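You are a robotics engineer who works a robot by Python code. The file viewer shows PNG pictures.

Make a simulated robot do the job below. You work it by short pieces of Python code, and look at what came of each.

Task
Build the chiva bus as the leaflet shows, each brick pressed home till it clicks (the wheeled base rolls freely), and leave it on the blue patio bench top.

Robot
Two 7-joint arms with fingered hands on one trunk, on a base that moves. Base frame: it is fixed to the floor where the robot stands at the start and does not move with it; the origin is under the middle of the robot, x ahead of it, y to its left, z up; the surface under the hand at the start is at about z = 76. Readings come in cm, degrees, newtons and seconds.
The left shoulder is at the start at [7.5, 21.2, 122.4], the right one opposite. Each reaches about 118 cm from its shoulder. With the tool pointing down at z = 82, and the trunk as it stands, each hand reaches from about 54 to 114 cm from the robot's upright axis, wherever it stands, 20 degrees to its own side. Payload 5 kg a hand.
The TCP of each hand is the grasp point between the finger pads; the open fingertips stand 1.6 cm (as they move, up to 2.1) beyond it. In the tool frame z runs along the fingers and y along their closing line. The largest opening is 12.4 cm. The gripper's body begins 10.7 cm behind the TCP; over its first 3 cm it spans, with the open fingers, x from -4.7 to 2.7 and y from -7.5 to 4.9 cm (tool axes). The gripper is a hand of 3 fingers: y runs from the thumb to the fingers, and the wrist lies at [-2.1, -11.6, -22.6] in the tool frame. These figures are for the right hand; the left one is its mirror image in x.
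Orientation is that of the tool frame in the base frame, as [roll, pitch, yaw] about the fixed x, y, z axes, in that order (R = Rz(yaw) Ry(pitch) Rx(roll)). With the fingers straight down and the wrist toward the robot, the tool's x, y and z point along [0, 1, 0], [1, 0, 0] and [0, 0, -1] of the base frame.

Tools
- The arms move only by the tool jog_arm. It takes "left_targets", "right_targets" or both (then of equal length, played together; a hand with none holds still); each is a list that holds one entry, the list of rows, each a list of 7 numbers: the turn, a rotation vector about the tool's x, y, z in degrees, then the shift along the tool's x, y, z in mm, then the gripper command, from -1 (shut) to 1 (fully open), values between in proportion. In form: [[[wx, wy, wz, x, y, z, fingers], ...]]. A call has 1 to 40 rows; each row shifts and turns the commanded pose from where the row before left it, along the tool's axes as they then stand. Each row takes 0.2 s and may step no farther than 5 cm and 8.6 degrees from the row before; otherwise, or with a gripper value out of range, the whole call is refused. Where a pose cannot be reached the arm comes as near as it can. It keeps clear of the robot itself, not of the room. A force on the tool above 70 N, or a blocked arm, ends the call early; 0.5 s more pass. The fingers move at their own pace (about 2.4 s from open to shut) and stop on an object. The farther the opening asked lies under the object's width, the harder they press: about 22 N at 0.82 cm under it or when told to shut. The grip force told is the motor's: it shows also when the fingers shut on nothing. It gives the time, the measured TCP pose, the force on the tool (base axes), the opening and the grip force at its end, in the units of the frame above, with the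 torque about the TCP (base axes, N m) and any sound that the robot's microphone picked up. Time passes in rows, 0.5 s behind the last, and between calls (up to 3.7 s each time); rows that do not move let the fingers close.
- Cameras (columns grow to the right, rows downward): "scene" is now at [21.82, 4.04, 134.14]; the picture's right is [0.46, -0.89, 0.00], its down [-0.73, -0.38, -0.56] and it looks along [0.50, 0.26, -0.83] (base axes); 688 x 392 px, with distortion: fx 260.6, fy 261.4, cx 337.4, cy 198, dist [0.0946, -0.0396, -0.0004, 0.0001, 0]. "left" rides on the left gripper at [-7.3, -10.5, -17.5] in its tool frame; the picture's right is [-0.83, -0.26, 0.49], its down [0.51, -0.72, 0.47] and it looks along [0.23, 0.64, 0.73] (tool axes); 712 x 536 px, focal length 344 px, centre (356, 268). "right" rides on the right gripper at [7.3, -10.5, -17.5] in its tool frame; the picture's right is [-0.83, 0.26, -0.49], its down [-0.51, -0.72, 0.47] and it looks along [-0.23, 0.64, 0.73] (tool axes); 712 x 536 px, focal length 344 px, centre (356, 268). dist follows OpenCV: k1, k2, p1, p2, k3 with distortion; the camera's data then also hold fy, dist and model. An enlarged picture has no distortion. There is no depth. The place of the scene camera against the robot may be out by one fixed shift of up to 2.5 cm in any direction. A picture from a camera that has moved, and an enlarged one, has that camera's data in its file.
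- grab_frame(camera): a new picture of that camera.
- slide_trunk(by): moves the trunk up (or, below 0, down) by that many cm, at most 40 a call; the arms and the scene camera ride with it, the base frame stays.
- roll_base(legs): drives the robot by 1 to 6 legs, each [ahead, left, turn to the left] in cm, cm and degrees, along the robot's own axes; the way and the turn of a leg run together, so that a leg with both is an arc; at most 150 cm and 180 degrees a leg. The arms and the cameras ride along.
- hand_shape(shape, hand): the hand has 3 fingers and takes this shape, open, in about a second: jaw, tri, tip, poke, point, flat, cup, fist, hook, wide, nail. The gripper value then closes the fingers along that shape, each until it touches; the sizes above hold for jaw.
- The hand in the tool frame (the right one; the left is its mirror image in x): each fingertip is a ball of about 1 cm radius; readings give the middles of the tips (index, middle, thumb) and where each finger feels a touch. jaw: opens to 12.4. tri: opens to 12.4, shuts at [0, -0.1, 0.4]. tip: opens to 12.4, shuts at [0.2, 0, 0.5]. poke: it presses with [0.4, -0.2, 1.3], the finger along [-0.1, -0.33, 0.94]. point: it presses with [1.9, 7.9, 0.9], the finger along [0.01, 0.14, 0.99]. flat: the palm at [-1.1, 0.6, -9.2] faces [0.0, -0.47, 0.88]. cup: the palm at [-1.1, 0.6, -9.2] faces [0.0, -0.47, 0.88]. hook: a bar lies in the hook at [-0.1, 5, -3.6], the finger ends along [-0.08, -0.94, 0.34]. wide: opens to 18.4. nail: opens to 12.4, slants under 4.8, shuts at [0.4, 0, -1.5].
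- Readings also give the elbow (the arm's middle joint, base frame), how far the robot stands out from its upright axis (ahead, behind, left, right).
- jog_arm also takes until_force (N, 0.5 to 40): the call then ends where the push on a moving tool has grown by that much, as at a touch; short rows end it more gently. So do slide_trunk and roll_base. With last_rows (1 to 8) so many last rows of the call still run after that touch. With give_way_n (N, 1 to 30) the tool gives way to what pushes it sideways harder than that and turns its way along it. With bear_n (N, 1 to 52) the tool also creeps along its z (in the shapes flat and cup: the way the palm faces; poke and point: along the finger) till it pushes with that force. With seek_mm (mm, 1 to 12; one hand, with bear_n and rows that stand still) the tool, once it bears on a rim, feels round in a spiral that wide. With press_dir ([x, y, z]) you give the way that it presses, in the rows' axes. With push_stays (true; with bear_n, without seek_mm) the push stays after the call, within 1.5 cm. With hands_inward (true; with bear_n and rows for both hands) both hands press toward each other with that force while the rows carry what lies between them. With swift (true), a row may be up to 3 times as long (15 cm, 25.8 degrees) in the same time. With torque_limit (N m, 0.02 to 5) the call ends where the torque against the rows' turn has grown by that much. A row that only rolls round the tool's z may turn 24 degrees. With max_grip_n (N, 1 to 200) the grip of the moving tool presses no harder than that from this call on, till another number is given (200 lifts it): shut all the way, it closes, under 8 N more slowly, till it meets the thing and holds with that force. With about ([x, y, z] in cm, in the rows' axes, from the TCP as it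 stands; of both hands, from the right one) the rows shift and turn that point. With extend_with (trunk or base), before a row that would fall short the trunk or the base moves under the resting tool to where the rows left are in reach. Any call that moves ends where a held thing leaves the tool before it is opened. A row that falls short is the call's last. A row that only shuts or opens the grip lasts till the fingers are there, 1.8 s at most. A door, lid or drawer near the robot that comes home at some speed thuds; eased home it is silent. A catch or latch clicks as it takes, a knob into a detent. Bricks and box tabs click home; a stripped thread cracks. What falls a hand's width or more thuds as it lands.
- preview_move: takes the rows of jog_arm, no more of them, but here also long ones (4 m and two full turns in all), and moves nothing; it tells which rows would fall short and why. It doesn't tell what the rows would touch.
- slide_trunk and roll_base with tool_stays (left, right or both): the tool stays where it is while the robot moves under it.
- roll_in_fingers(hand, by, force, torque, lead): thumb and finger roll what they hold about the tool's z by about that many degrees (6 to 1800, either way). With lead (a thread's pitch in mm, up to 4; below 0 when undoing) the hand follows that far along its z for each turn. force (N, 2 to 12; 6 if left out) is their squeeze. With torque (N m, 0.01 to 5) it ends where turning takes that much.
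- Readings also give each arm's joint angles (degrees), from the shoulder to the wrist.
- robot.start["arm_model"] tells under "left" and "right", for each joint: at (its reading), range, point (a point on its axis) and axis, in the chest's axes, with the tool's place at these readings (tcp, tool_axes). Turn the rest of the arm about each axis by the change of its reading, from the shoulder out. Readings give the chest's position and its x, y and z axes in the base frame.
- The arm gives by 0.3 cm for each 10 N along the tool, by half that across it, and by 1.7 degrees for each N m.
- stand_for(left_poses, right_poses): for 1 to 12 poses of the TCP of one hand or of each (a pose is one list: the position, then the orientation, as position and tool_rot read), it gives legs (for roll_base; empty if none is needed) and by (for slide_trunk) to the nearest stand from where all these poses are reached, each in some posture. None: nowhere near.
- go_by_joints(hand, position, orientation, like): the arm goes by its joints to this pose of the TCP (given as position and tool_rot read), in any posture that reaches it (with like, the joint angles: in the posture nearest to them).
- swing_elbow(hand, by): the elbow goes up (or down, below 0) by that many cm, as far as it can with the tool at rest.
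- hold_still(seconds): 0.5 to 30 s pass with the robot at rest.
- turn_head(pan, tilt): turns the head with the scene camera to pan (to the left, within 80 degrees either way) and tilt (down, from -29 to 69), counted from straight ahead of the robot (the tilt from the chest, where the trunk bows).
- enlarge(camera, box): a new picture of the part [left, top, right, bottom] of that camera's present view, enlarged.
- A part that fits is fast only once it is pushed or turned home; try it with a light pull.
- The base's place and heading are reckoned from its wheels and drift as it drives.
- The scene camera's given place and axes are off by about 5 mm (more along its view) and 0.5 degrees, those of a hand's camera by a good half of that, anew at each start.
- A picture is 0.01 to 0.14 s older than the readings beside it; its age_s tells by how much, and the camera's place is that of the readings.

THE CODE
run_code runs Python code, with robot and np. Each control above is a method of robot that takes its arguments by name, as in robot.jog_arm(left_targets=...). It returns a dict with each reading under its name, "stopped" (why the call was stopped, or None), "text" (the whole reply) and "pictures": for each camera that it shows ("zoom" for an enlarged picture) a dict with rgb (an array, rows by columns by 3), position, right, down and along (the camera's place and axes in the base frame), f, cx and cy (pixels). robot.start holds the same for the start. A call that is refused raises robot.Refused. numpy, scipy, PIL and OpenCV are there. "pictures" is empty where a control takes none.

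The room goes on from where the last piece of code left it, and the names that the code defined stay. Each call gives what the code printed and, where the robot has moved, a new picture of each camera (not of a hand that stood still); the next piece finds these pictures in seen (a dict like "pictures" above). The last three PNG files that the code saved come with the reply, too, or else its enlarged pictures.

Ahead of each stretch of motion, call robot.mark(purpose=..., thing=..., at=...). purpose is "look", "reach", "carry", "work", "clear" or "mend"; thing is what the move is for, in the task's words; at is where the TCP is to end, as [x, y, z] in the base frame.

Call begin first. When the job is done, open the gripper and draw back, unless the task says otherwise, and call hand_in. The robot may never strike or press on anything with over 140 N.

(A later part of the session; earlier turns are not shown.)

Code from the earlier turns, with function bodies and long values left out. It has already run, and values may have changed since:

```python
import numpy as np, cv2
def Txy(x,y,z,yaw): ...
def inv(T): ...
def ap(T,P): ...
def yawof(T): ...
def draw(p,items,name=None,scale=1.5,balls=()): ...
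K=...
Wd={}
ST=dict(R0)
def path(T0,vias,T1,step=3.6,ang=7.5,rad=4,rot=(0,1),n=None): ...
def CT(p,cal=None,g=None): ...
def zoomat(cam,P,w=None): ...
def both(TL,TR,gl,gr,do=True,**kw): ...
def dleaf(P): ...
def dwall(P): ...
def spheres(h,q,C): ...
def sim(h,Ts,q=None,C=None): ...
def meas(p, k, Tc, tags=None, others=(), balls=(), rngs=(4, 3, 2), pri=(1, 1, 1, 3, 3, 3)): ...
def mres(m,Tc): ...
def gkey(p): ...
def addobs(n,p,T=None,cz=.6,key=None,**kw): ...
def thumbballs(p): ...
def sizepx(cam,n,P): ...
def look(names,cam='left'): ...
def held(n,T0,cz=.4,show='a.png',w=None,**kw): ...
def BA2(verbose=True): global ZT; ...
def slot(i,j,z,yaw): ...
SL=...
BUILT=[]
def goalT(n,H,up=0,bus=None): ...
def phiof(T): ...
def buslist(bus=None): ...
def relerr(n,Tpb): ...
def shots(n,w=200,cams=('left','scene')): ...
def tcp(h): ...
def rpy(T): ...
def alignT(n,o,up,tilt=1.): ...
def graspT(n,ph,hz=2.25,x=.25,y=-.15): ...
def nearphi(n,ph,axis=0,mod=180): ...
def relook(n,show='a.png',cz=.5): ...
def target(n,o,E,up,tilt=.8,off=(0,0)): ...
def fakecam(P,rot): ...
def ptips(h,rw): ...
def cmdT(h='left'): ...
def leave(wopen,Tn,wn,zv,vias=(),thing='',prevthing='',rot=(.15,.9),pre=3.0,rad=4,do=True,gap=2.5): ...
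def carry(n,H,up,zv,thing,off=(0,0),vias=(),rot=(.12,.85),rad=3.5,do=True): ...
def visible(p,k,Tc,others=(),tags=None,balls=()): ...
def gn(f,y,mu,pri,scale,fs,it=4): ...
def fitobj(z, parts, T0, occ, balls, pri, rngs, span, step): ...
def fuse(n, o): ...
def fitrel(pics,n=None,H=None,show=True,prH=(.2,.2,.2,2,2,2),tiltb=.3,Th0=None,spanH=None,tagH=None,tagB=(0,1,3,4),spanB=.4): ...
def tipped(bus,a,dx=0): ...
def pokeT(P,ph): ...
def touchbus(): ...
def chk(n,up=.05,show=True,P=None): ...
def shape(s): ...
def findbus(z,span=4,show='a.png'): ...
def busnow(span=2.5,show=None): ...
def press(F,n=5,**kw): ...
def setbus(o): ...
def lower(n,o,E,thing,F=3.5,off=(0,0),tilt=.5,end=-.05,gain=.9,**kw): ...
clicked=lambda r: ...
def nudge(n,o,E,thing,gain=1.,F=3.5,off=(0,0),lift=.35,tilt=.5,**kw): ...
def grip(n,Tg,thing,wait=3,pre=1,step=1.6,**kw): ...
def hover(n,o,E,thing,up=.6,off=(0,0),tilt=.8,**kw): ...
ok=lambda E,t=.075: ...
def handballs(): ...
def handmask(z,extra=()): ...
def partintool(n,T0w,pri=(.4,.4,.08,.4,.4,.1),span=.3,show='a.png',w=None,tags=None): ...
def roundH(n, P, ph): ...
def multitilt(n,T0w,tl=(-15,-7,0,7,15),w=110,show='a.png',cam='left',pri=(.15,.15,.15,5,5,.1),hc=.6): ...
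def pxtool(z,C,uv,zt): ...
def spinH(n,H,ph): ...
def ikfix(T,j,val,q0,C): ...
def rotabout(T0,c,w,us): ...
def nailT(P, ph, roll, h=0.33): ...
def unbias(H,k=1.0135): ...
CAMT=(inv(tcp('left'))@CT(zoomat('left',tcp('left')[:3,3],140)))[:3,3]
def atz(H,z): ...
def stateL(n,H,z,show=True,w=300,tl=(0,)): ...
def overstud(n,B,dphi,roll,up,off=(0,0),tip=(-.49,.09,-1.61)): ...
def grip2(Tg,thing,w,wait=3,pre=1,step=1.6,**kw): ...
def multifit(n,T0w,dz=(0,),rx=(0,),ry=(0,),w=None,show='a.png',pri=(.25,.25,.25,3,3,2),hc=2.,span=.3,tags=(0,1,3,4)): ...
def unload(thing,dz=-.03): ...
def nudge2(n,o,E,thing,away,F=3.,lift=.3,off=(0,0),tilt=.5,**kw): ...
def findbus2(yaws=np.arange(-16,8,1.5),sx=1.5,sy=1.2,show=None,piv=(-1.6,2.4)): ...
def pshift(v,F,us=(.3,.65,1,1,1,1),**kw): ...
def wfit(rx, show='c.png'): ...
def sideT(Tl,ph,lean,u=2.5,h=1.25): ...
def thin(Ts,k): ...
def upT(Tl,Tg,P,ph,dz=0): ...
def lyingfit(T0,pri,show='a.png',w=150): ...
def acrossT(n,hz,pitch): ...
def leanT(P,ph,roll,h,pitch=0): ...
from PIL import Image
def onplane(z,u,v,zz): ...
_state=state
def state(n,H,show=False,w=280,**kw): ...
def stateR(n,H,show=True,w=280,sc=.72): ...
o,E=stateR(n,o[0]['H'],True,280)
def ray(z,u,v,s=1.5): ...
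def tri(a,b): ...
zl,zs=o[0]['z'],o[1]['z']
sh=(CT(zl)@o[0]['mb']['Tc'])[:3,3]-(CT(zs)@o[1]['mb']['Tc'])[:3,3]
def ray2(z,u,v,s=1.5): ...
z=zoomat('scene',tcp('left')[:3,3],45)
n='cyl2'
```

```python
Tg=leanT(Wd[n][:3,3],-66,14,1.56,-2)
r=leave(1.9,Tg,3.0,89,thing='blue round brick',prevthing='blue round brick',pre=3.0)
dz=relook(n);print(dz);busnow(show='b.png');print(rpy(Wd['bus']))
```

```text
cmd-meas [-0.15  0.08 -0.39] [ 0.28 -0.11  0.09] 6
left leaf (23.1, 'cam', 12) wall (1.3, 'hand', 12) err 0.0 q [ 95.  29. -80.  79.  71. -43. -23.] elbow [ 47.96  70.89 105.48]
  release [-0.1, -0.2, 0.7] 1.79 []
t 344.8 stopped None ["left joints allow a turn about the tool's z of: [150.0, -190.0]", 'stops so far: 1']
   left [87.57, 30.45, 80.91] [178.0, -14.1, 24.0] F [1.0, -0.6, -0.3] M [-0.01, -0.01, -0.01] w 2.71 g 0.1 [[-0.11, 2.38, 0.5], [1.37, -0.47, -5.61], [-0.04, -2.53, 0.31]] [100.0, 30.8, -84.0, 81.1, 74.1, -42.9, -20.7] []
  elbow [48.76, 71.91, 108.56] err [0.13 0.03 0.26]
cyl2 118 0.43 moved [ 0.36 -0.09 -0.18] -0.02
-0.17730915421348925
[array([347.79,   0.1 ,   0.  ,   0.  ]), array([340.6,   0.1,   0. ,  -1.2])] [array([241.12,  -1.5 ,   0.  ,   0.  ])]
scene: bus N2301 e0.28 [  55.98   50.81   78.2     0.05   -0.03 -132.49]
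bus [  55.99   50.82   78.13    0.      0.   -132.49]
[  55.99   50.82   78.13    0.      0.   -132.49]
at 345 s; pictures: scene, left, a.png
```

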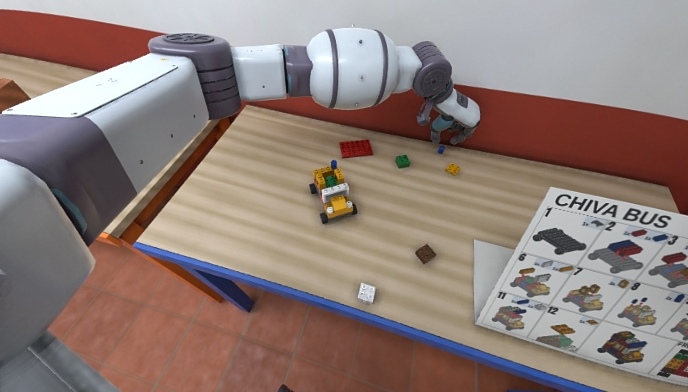

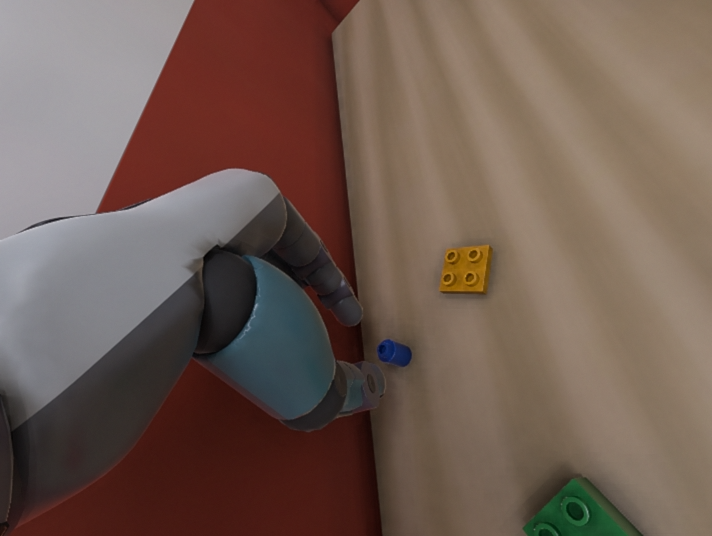

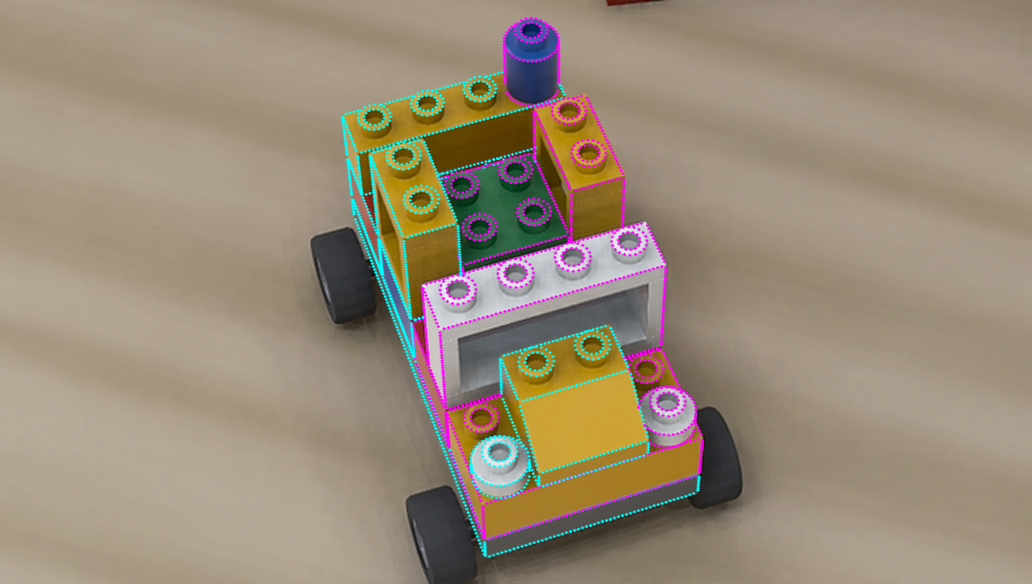

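```python
Tg=leanT(Wd[n][:3,3],-66,14,1.43,-2)
r=grip(n,Tg,'blue round brick',max_grip_n=13,wait=4)
print(tcp('left')[:3,3]-Tg[:3,3])
H=multitilt(n,Wd[n],tl=(-7,0,7),w=130);print(H[:3,3],(tcp('left')@H)[:3,:], H[:3,2])
```

```text
t 347.7 stopped None ["left joints allow a turn about the tool's z of: [140.0, -220.0]", 'stops so far: 1']
   left [87.68, 30.29, 77.87] [177.8, -14.1, 24.1] F [0.0, -0.1, 1.9] M [-0.03, 0.02, -0.01] w 0.84 g 13.4 [[-0.31, 1.16, 0.55], [1.28, -0.46, -6.77], [0.11, -1.8, 0.31]] [98.3, 29.8, -85.0, 78.8, 73.7, -40.4, -21.9] [('left_touch', [[-0.42, 0.62, 0.73], None, [-0.14, -1.07, 0.22]])]
[-0.12 -0.14  0.08]
0.35 0 0 63 0.4 [ -0.27  39.64  -7.3   -0.39   0.1  135.56] [-0.52 -0.22  2.05]
0.28 -7 -7 47 0.28 [ -0.23  39.55  -7.08   7.33  -8.68 135.45] [-0.53 -0.28  1.82]
0.28 0 -7 53 0.41 [ -0.23  39.52  -7.07   6.33  -6.28 135.18] [-0.54 -0.3   1.81]
0.28 0 7 48 0.62 [ -0.29  39.72  -7.48  -6.27   5.19 135.27] [-0.51 -0.16  2.24]
[-0.52 -0.22  2.05] [[ 1.   -0.06  0.   87.72]
 [ 0.06  1.    0.   30.32]
 [-0.01 -0.    1.   75.76]] [ 0.25  0.04 -0.97]
at 348 s; pictures: scene, left, a.png
```

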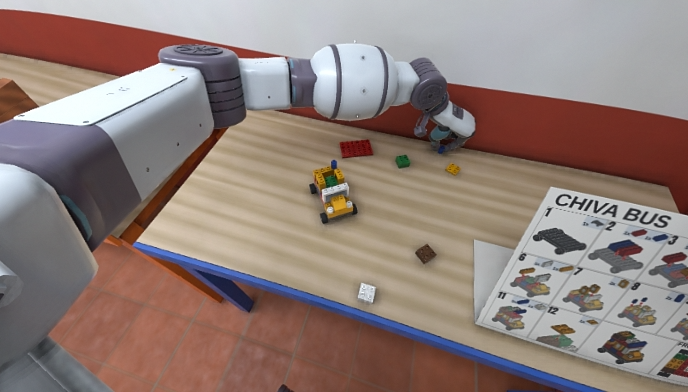

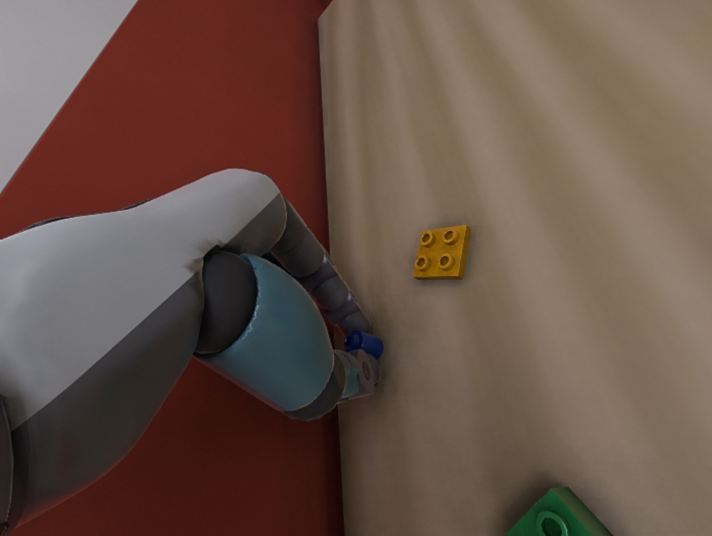

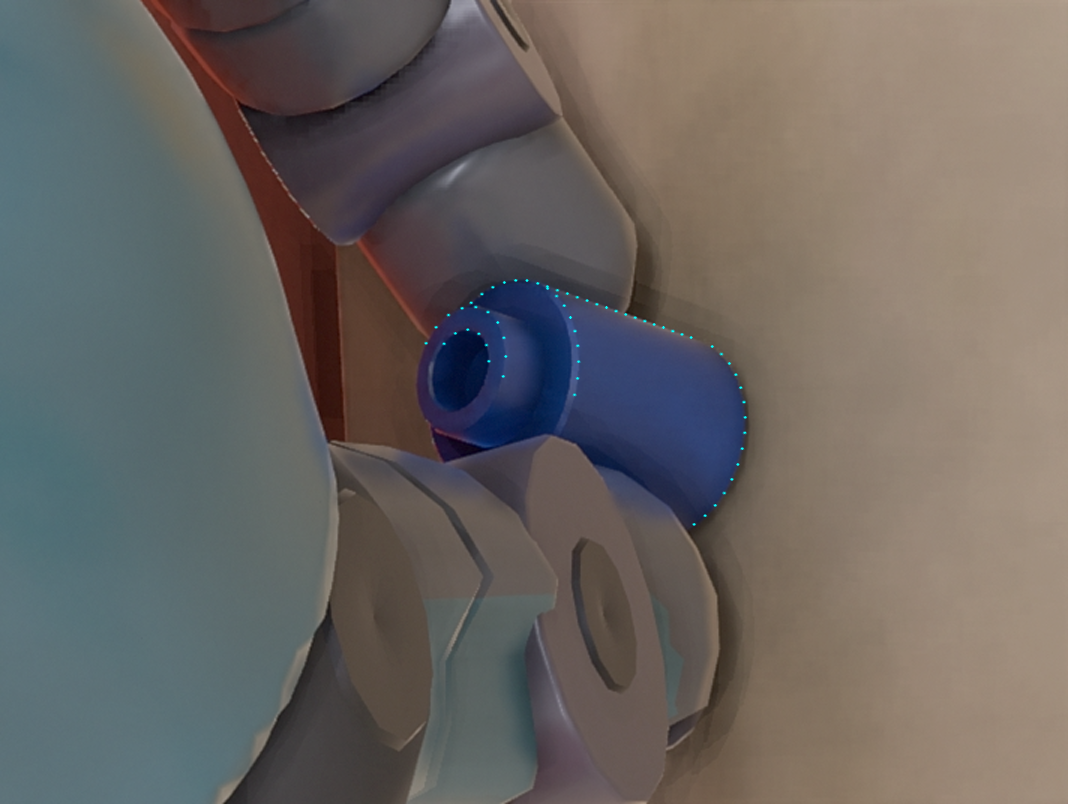

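```python
H=atz(H,1.81);H=spinH(n,H,-5)
r=carry(n,H,1.0,89.5,'blue round brick',rad=3.)
o,E=stateR(n,atz(H,2.0),True)
```

```text
cmd-meas [ 0.01  0.17 -0.28] [ 0.01 -0.06  0.03] 6
left leaf (20.0, 'cam', 6) wall (1.1, 'hand', 0) err 0.0 q [ 89.  69. -80. 137.  28. -80.  64.] elbow [ 25.91  93.62 112.5 ]
phi -4.9999999999999885 18
t 351.9 stopped None ["left joints allow a turn about the tool's z of: [250.0, -90.0]", 'stops so far: 1']
   left [58.32, 56.63, 85.79] [177.7, -14.6, 85.7] F [0.4, 0.3, -0.5] M [0.0, 0.02, 0.0] w 0.81 g 13.3 [[-0.43, 1.04, 0.58], [1.29, -0.33, -7.19], [-0.14, -1.74, 0.27]] [90.8, 68.8, -82.7, 137.1, 27.9, -80.1, 64.6] [('left_touch', [[-0.54, 0.51, 0.49], None, [-0.26, -0.99, 0.31]])]
  elbow [26.28, 93.52, 112.99] err [ 0.08 -0.    0.03]
left: bus N1423 e0.62 [  56.06   50.88   78.31    0.41    0.12 -132.53] | part N64 e0.33 off [-0.02  0.23  0.63 -0.42 -0.18  0.18] in tool [-0.71 -0.21  2.02]
scene: bus N1499 e0.32 [  55.92   50.78   78.26    0.07   -0.05 -132.5 ] | part N24 e0.34 off [-0.08 -0.04  0.54 -4.16 -1.57  0.16] in tool [-0.65 -0.49  2.17]
   left 77 0.35 [-0.06  0.23  0.58 -0.69 -0.61  0.19] [-0.7  -0.19  2.07]
   scene 67 0.58 [-0.21  0.36  0.69 -2.55 -1.65  0.15] [-0.76 -0.09  2.  ]
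fused [-0.23  0.3   0.42 -1.33 -1.75  0.15] sd [0.06 0.02 0.07 0.23 0.32 0.25] chi2 498.3
at 352 s; pictures: scene, left, a.png, b.png
```

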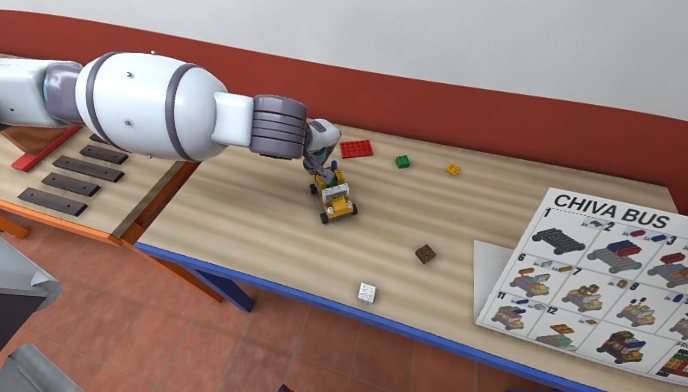

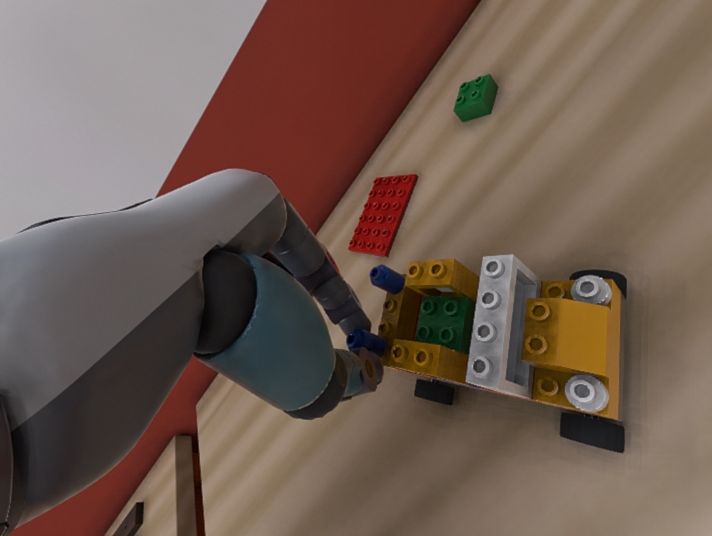

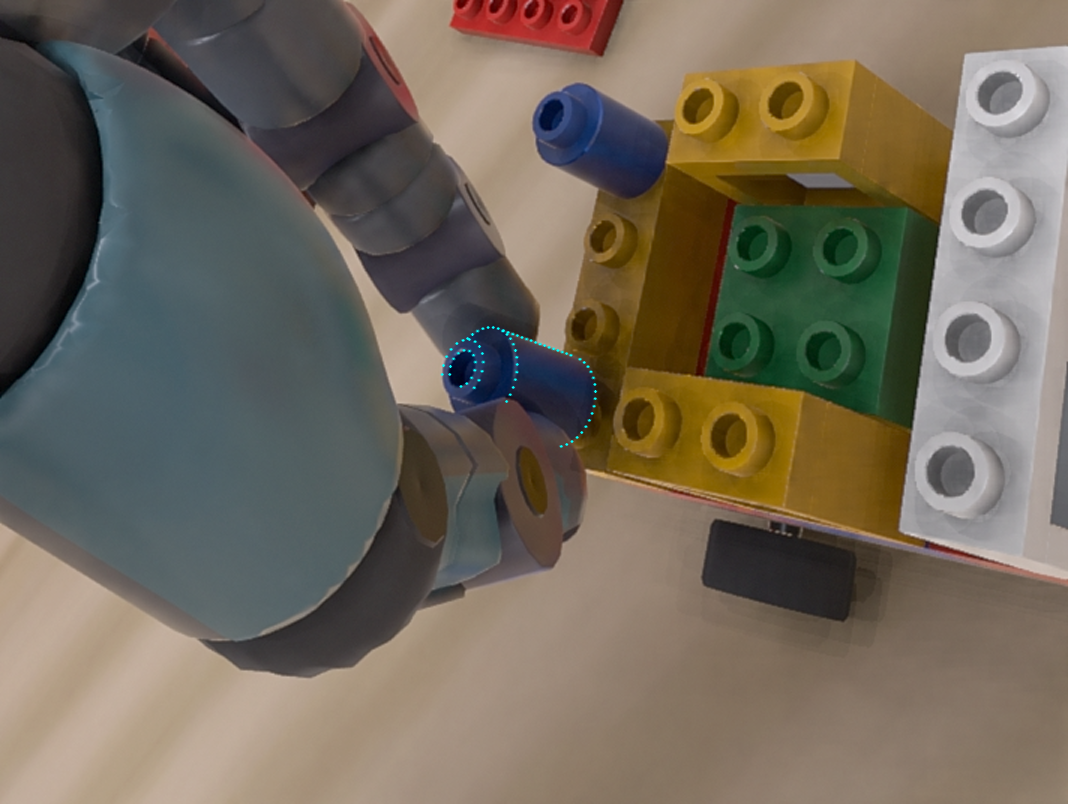

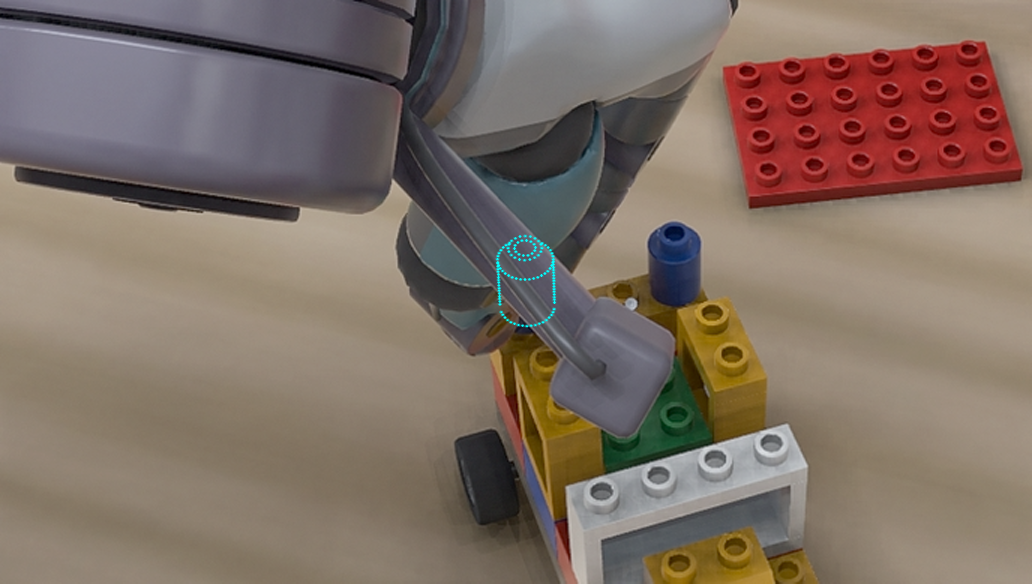

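```python
def stateS(n,H,zt,show=True,w=340,sc=.72):
    o=fitrel(shots(n,w,cams=('left',)),n,H,tagH=None,show=False,prH=(.15,.15,.15,4,4,.1));Bf,Bt=handballs();d=o[0]
    z=zoomat('left',(tcp('left')@H)[:3,3]+[0,0,1],200);handmask(z);Tt=inv(CT(z))@tcp('left');bl=[(ap(Tt,c),r*sc) for c,r in Bt]
    res=[fitobj(z,[(K[n],np.eye(4),None)],Tt@atz(H,zz),[],bl,(.1,.1,.1,4,4,.1),(4,3,2,2),.1,.02) for zz in(zt,zt+.1,zt+.2,zt+.3)]
    m=min(res,key=lambda m:m['e']);H1=inv(Tt)@m['Tc'];print('  ',[(round(m['e'],2),round((inv(Tt)@m['Tc'])[2,3],2)) for m in res],H1[:3,3]);H2=atz(H1,zt)
    b=d['bus'];E=relerr(n,inv(b)@tcp('left')@H2);d['H']=H2;d['chi']=0
    r=b[:3,:3].T@tcp('left')[:3,:3]@(H2[:3,3]-CAMT);r/=-r[2];d['ray']=r;print('E',E,'ray per cm down',r[:2])
    if show:draw(d['z'],[(K[n],inv(CT(d['z']))@tcp('left')@H1)]+[(K[a],d['mb']['Tc']@SL[a]) for a in BUILT],'a.png')
    return o,E
H=o[0]['H']
for w in(280,400,340):o,E=stateS(n,H,1.81,True,w)
```

```text
left: bus N1426 e0.62 [  56.06   50.88   78.31    0.41    0.12 -132.54] | part N64 e0.33 off [-0.02  0.23  0.63 -0.44 -0.22  0.19] in tool [-0.72 -0.22  2.01]
   [(0.35, np.float64(1.97)), (0.35, np.float64(2.0)), (0.36, np.float64(2.03)), (0.34, np.float64(2.05))] [-0.71 -0.2   2.05]
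E [ 0.16  0.21  0.8  -0.5  -0.73  0.19] ray per cm down [-0.94  0.09]
left: bus N1876 e0.48 [  56.07   50.9    78.3     0.29    0.22 -132.53] | part N62 e0.50 off [-0.18  0.24  0.42 -1.17 -2.7   0.19] in tool [-0.65 -0.11  2.26]
   [(0.35, np.float64(1.97)), (0.36, np.float64(2.0)), (0.37, np.float64(2.03)), (0.35, np.float64(2.06))] [-0.71 -0.2   2.06]
E [ 0.18  0.21  0.8  -0.36 -0.87  0.19] ray per cm down [-0.94  0.09]
left: bus N1660 e0.49 [  56.09   50.89   78.29    0.43    0.22 -132.56] | part N63 e0.41 off [-0.17  0.24  0.42 -0.82 -2.83  0.23] in tool [-0.66 -0.1   2.27]
   [(0.36, np.float64(1.97)), (0.35, np.float64(2.0)), (0.37, np.float64(2.03)), (0.34, np.float64(2.06))] [-0.71 -0.2   2.06]
E [ 0.18  0.2   0.81 -0.51 -0.86  0.22] ray per cm down [-0.94  0.09]
at 352 s; pictures: a.png
```

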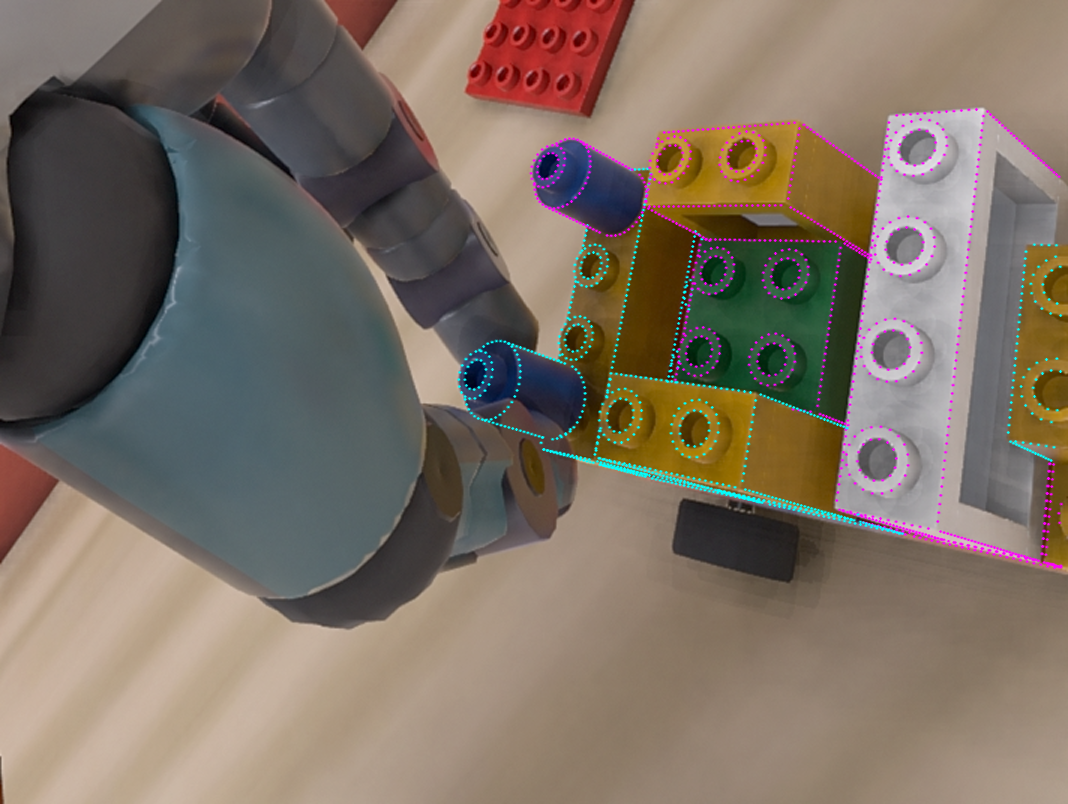

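```python
ZH=1.81
def state(n,H,show=False,w=280,**kw):
    if K[n][0]=='r':return stateS(n,atz(H,2.0),ZH,show)
    return _state(n,H,show,w,**kw)
Eg=E.copy();Eg[:2]*=.9
o,E=hover(n,o,Eg,'blue round brick',up=.65,tilt=.3,show=True)
```

```text
t 352.8 stopped None ["left joints allow a turn about the tool's z of: [250.0, -90.0]", 'stops so far: 1']
   left [58.26, 56.77, 85.59] [177.7, -14.6, 85.7] F [0.5, -0.3, 0.6] M [-0.01, -0.01, -0.01] w 0.81 g 13.2 [[-0.35, 1.2, 0.61], [1.29, -0.33, -7.19], [-0.14, -1.74, 0.27]] [90.6, 69.1, -82.7, 137.1, 27.7, -79.8, 64.6] [('left_touch', [[-0.54, 0.46, 0.49], None, [-0.26, -0.95, 0.32]])]
left: bus N1620 e0.52 [  56.07   50.88   78.23    0.44    0.09 -132.58] | part N62 e0.35 off [-0.2   0.09  0.36 -1.   -2.16  0.26] in tool [-0.66 -0.14  2.17]
   [(0.31, np.float64(2.0)), (0.29, np.float64(2.03)), (0.29, np.float64(2.05)), (0.29, np.float64(2.07))] [-0.69 -0.21  2.05]
E [ 0.09  0.05  0.67 -1.06 -1.02  0.25] ray per cm down [-0.94  0.09]
at 353 s; pictures: scene, a.png
```

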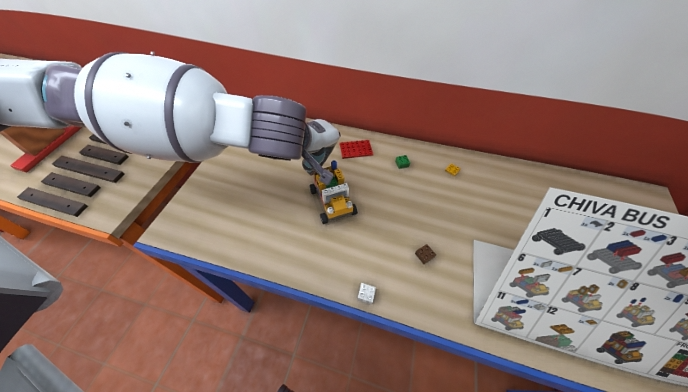

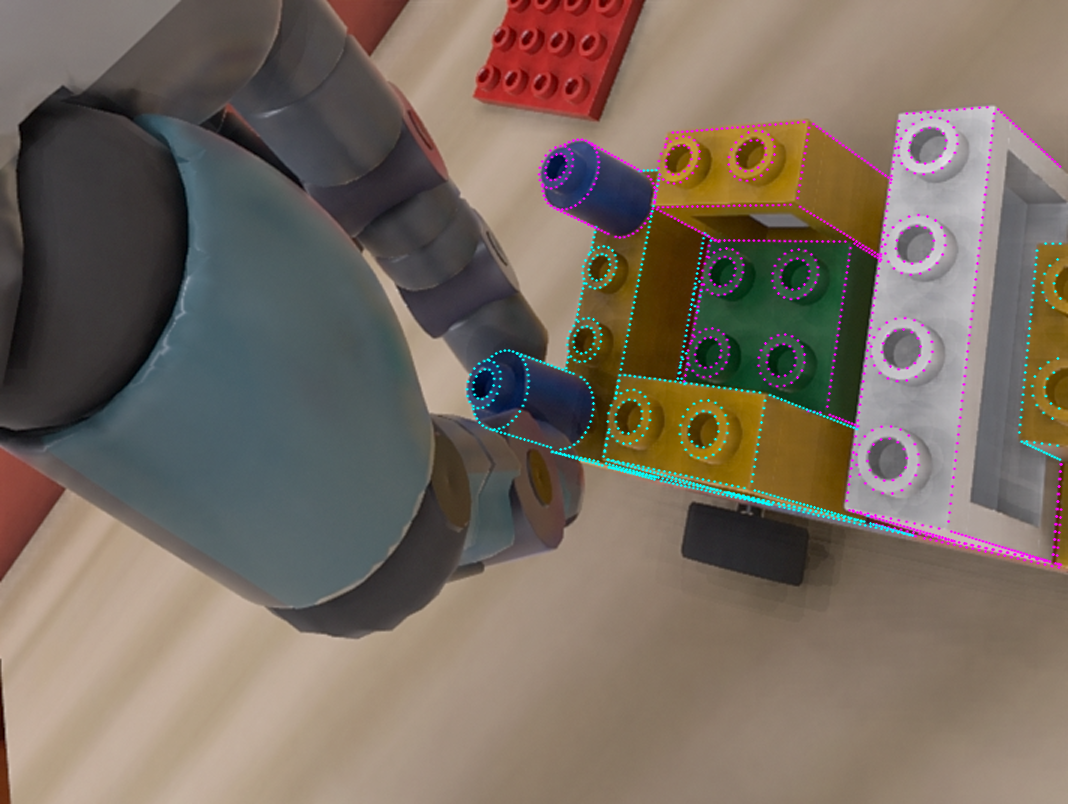

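```python
o,E=lower(n,o,E,'blue round brick',F=2.5,tilt=.3,gain=.9,show=True)
print('at 0.43:',E[:2]+o[0]['ray'][:2]*(E[2]-.43))
```

```text
t 354.6 stopped stopped in row 6 (left hand): the force on the tool changed by as much as was asked; the commanded pose now lies on the row's line, as far along as the tool got ["left joints allow a turn about the tool's z of: [250.0, -90.0]", 'stops so far: 1', "stopped in row 6 (left hand): the force on the tool changed by as much as was asked; the commanded pose now lies on the row's line, as far along as the tool got"]
   left [58.14, 56.92, 85.22] [177.0, -14.5, 85.8] F [0.1, -0.7, 1.5] M [-0.04, -0.05, 0.02] w 0.81 g 13.1 [[-0.35, 1.2, 0.61], [1.29, -0.33, -7.19], [-0.14, -1.74, 0.27]] [89.8, 69.4, -82.8, 137.1, 26.3, -79.0, 65.1] [('left_touch', [[-0.49, 0.49, 0.53], None, [-0.35, -0.99, 0.3]])]
left: bus N1580 e0.57 [  56.06   50.85   78.36    0.61    0.11 -132.69] | part N57 e0.45 off [-0.33  0.02 -0.   -0.44 -2.11  0.3 ] in tool [-0.64 -0.14  2.17]
   [(0.33, np.float64(1.97)), (0.31, np.float64(2.0)), (0.33, np.float64(2.03)), (0.3, np.float64(2.05))] [-0.67 -0.21  2.05]
E [-0.05 -0.02  0.31 -0.71 -0.55  0.29] ray per cm down [-0.95  0.1 ]
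at 0.43: [ 0.07 -0.03]
at 355 s; pictures: scene, left, a.png
```

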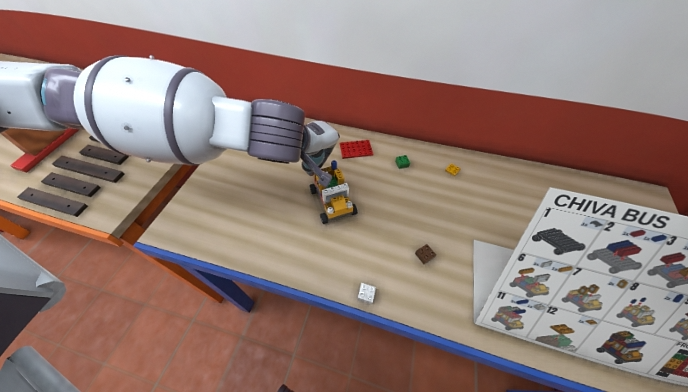

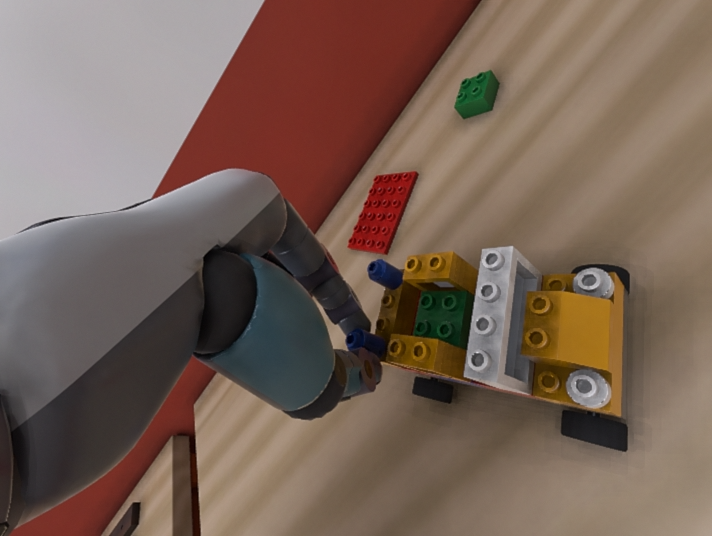

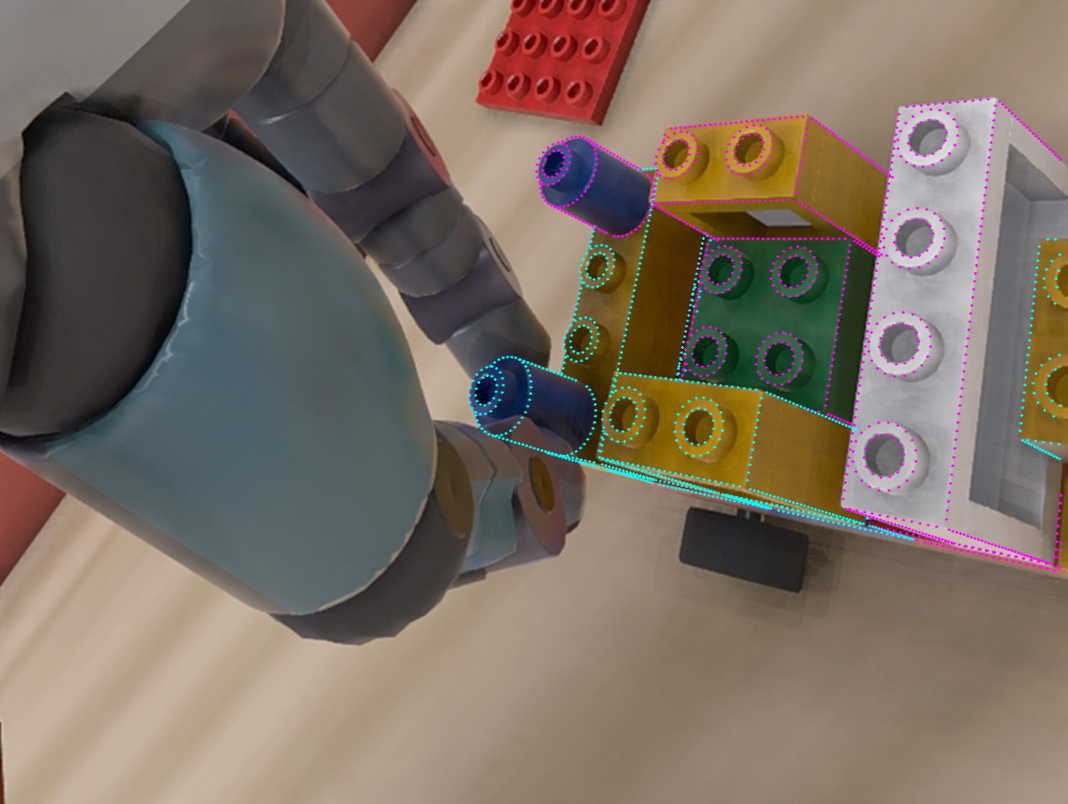

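```python
robot.mark(purpose='work',thing='blue round brick',at=[float(a) for a in tcp('left')[:3,3]-[0,0,.4]])
r=press(7,8);print(clicked(r),r.get('left_mean force'))
o,E=state(n,o[0]['H'],True)
```

```text
t 356.3 stopped None ["left joints allow a turn about the tool's z of: [250.0, -90.0]", 'stops so far: 1']
   left [58.4, 56.87, 85.11] [177.0, -14.4, 85.9] F [0.1, 2.9, 7.2] M [0.0, 0.0, 0.01] w 0.86 g 13.1 [[-0.44, 1.1, 0.6], [1.29, -0.33, -7.19], [0.05, -1.81, 0.36]] [89.7, 69.3, -82.8, 136.9, 26.1, -78.9, 65.1] [('left_touch', [[-0.4, 0.48, 0.53], None, [-0.18, -1.05, 0.34]])]
False [-0.83, 0.77, 6.05]
left: bus N1563 e0.57 [  56.14   50.87   78.37    0.64    0.08 -132.67] | part N70 e0.30 off [-0.22  0.01  0.13 -0.43  0.33  0.27] in tool [-0.63 -0.24  1.95]
   [(0.32, np.float64(1.9)), (0.33, np.float64(1.93)), (0.33, np.float64(1.94)), (0.34, np.float64(1.97))] [-0.64 -0.26  1.9 ]
E [-0.11 -0.01  0.25 -0.2   0.75  0.27] ray per cm down [-0.96  0.1 ]
at 356 s; pictures: scene, a.png
```

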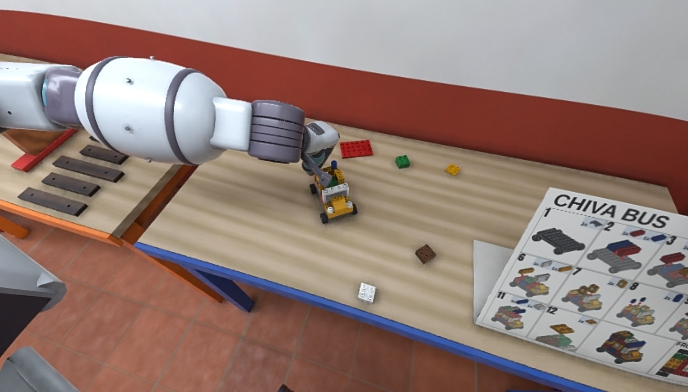

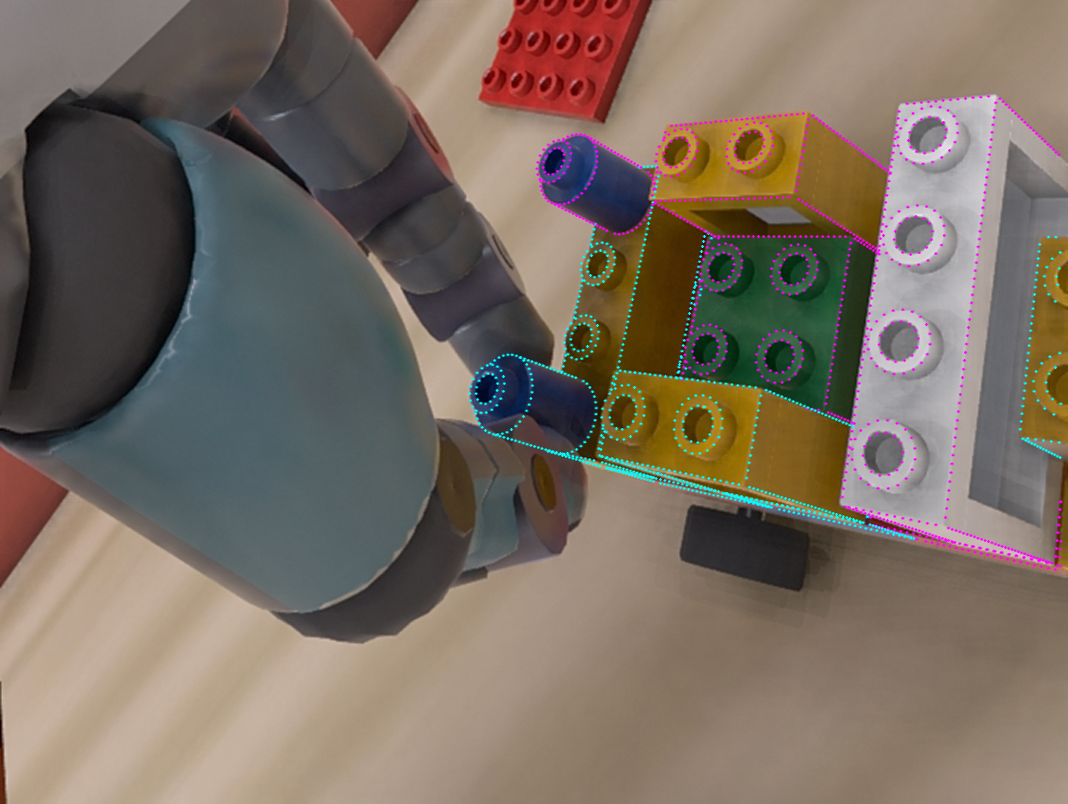

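```python
def localE(n,H,parts,w=200,show='a.png',zc=.43):
    z=zoomat('left',ap(Wd['bus']@SL[n],[0.5,1.5,1]),w);handmask(z);Ci=inv(CT(z));Tt=Ci@tcp('left');Bf,Bt=handballs();balls=[(ap(Tt,c),r) for c,r in Bf+Bt]
    m=fitobj(z,[(K[n],np.eye(4),None)],Tt@atz(H,1.95),[],[(ap(Tt,c),r*.72) for c,r in Bt],(.1,.1,.1,4,4,.1),(4,3,2,2),.1,.02)
    b=o[0]['bus'];b=Txy(*b[:3,3],yawof(b));occ=[(K[n],m['Tc'])]+[(K[a],Ci@b@SL[a]) for a in BUILT if a not in parts]
    mb=fitobj(z,[(K[a],SL[a],(1,3,4) if K[a][0]!='r' else None) for a in parts],Ci@b,occ,balls,(.3,.3,.15,.3,.3,.5),(4,3,2,2),.15,.03)
    E=relerr(n,inv(mb['Tc'])@m['Tc']);r=mb['Tc'][:3,:3].T@m['Tc'][:3,3];r/=-r[2]
    print(mb['N'],round(mb['e'],2),rpy(CT(z)@mb['Tc']),'part',round(m['e'],2),E,'at',zc,E[:2]+r[:2]*(E[2]-zc))
    if show:draw(z,[(K[n],m['Tc'])]+[(K[a],mb['Tc']@SL[a]) for a in parts],show)
    return E,r
for ps in(['yel14','cyl1','ywin1','ywin2','green1'],['yel14','cyl1'],['yel14','ywin1']):localE(n,o[0]['H'],ps)
z=zoomat('left',ap(Wd['bus']@SL[n],[0,0.5,.8]),90);Image.fromarray((255*(z['rgb']/255.)**.55).astype(np.uint8)).save('b.png')
z=zoomat('scene',ap(Wd['bus']@SL[n],[0,0.5,.8]),45);Image.fromarray((255*(z['rgb']/255.)**.55).astype(np.uint8)).save('c.png')
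```

```text
615 0.45 [  56.06   50.87   78.41    0.32   -0.01 -132.62] part 0.31 [-0.27  0.04  0.09  0.18  0.76  0.23] at 0.43 [0.06 0.01]
194 0.35 [  56.09   50.9    78.36   -0.4    -0.37 -132.15] part 0.33 [-0.21  0.02  0.15  0.9   1.09 -0.24] at 0.43 [ 0.06 -0.01]
241 0.34 [  56.04   50.86   78.42    0.36    0.02 -132.67] part 0.32 [-0.28  0.04  0.08  0.08  0.76  0.27] at 0.43 [0.05 0.01]
at 356 s; pictures: a.png, b.png, c.png
```

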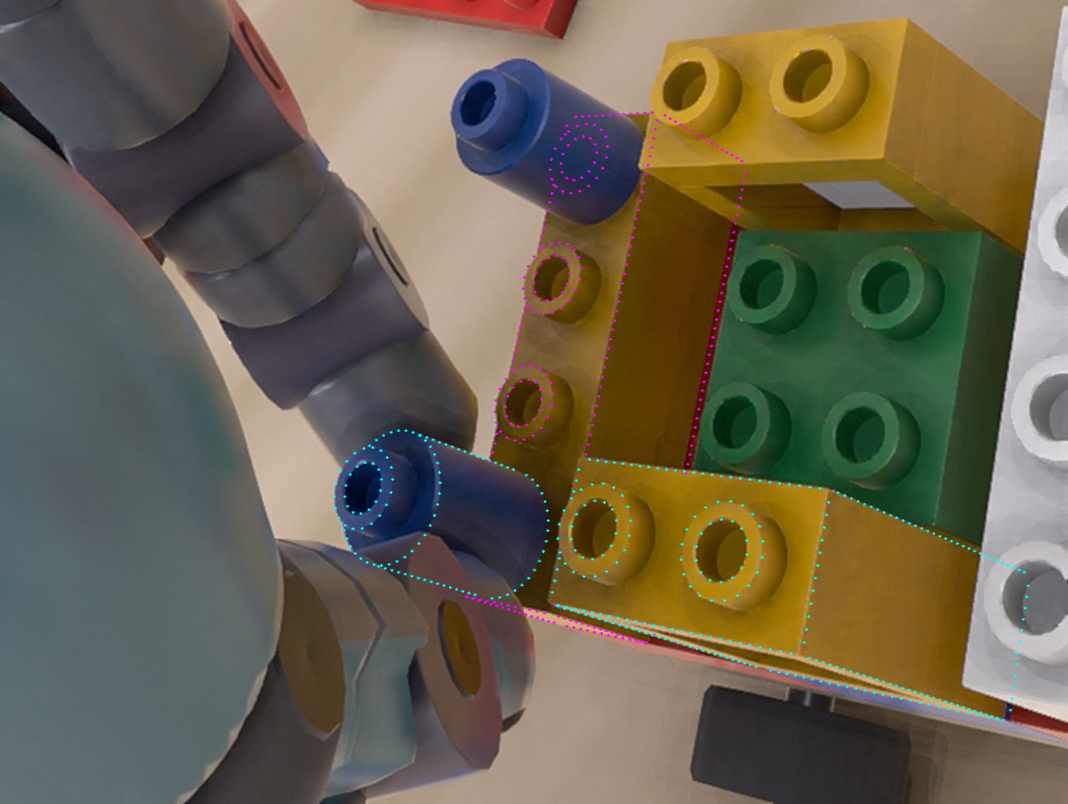

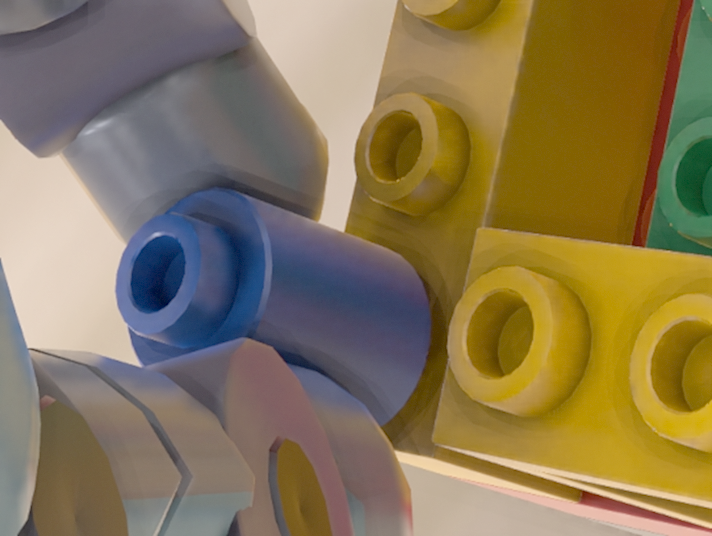

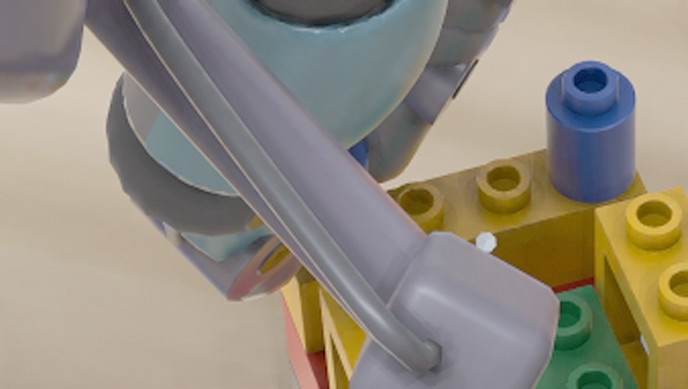

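```python
En=np.array([.08,-.005,.43,0,.4,0])
ST['left_force']=[0,0,6.]
o,E=nudge(n,o,En,'blue round brick',F=3.,lift=.25,show=True)
El,rr=localE(n,o[0]['H'],['yel14','cyl1','ywin1','ywin2','green1'],show='b.png')
```

```text
t 358.2 stopped stopped in row 7 (left hand): the force on the tool changed by as much as was asked; the commanded pose now lies on the row's line, as far along as the tool got ["left joints allow a turn about the tool's z of: [250.0, -90.0]", 'stops so far: 1', "stopped in row 7 (left hand): the force on the tool changed by as much as was asked; the commanded pose now lies on the row's line, as far along as the tool got"]
   left [58.35, 56.95, 85.04] [177.1, -14.4, 85.8] F [0.7, -0.2, -0.7] M [0.01, -0.02, 0.0] w 0.85 g 12.9 [[-0.44, 1.1, 0.6], [1.29, -0.33, -7.19], [0.05, -1.81, 0.36]] [89.4, 69.3, -82.5, 136.8, 26.3, -78.9, 64.9] [('left_touch', [[-0.35, 0.54, 0.57], None, [-0.31, -1.03, 0.26]])]
left: bus N1532 e0.55 [  56.04   50.72   78.31    0.57    0.11 -132.91] | part N71 e0.24 off [-0.32  0.03  0.   -0.39 -1.11  0.52] in tool [-0.7  -0.25  1.98]
   [(0.32, np.float64(1.99)), (0.33, np.float64(2.01)), (0.33, np.float64(2.03)), (0.33, np.float64(2.05))] [-0.69 -0.26  1.99]
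E [-0.18  0.01  0.15 -0.54 -1.12  0.52] ray per cm down [-0.95  0.09]
625 0.46 [  55.97   50.73   78.35    0.22    0.05 -132.86] part 0.35 [-0.38  0.06 -0.06 -0.25 -1.08  0.46] at 0.43 [0.09 0.01]
at 358 s; pictures: scene, a.png, b.png
```

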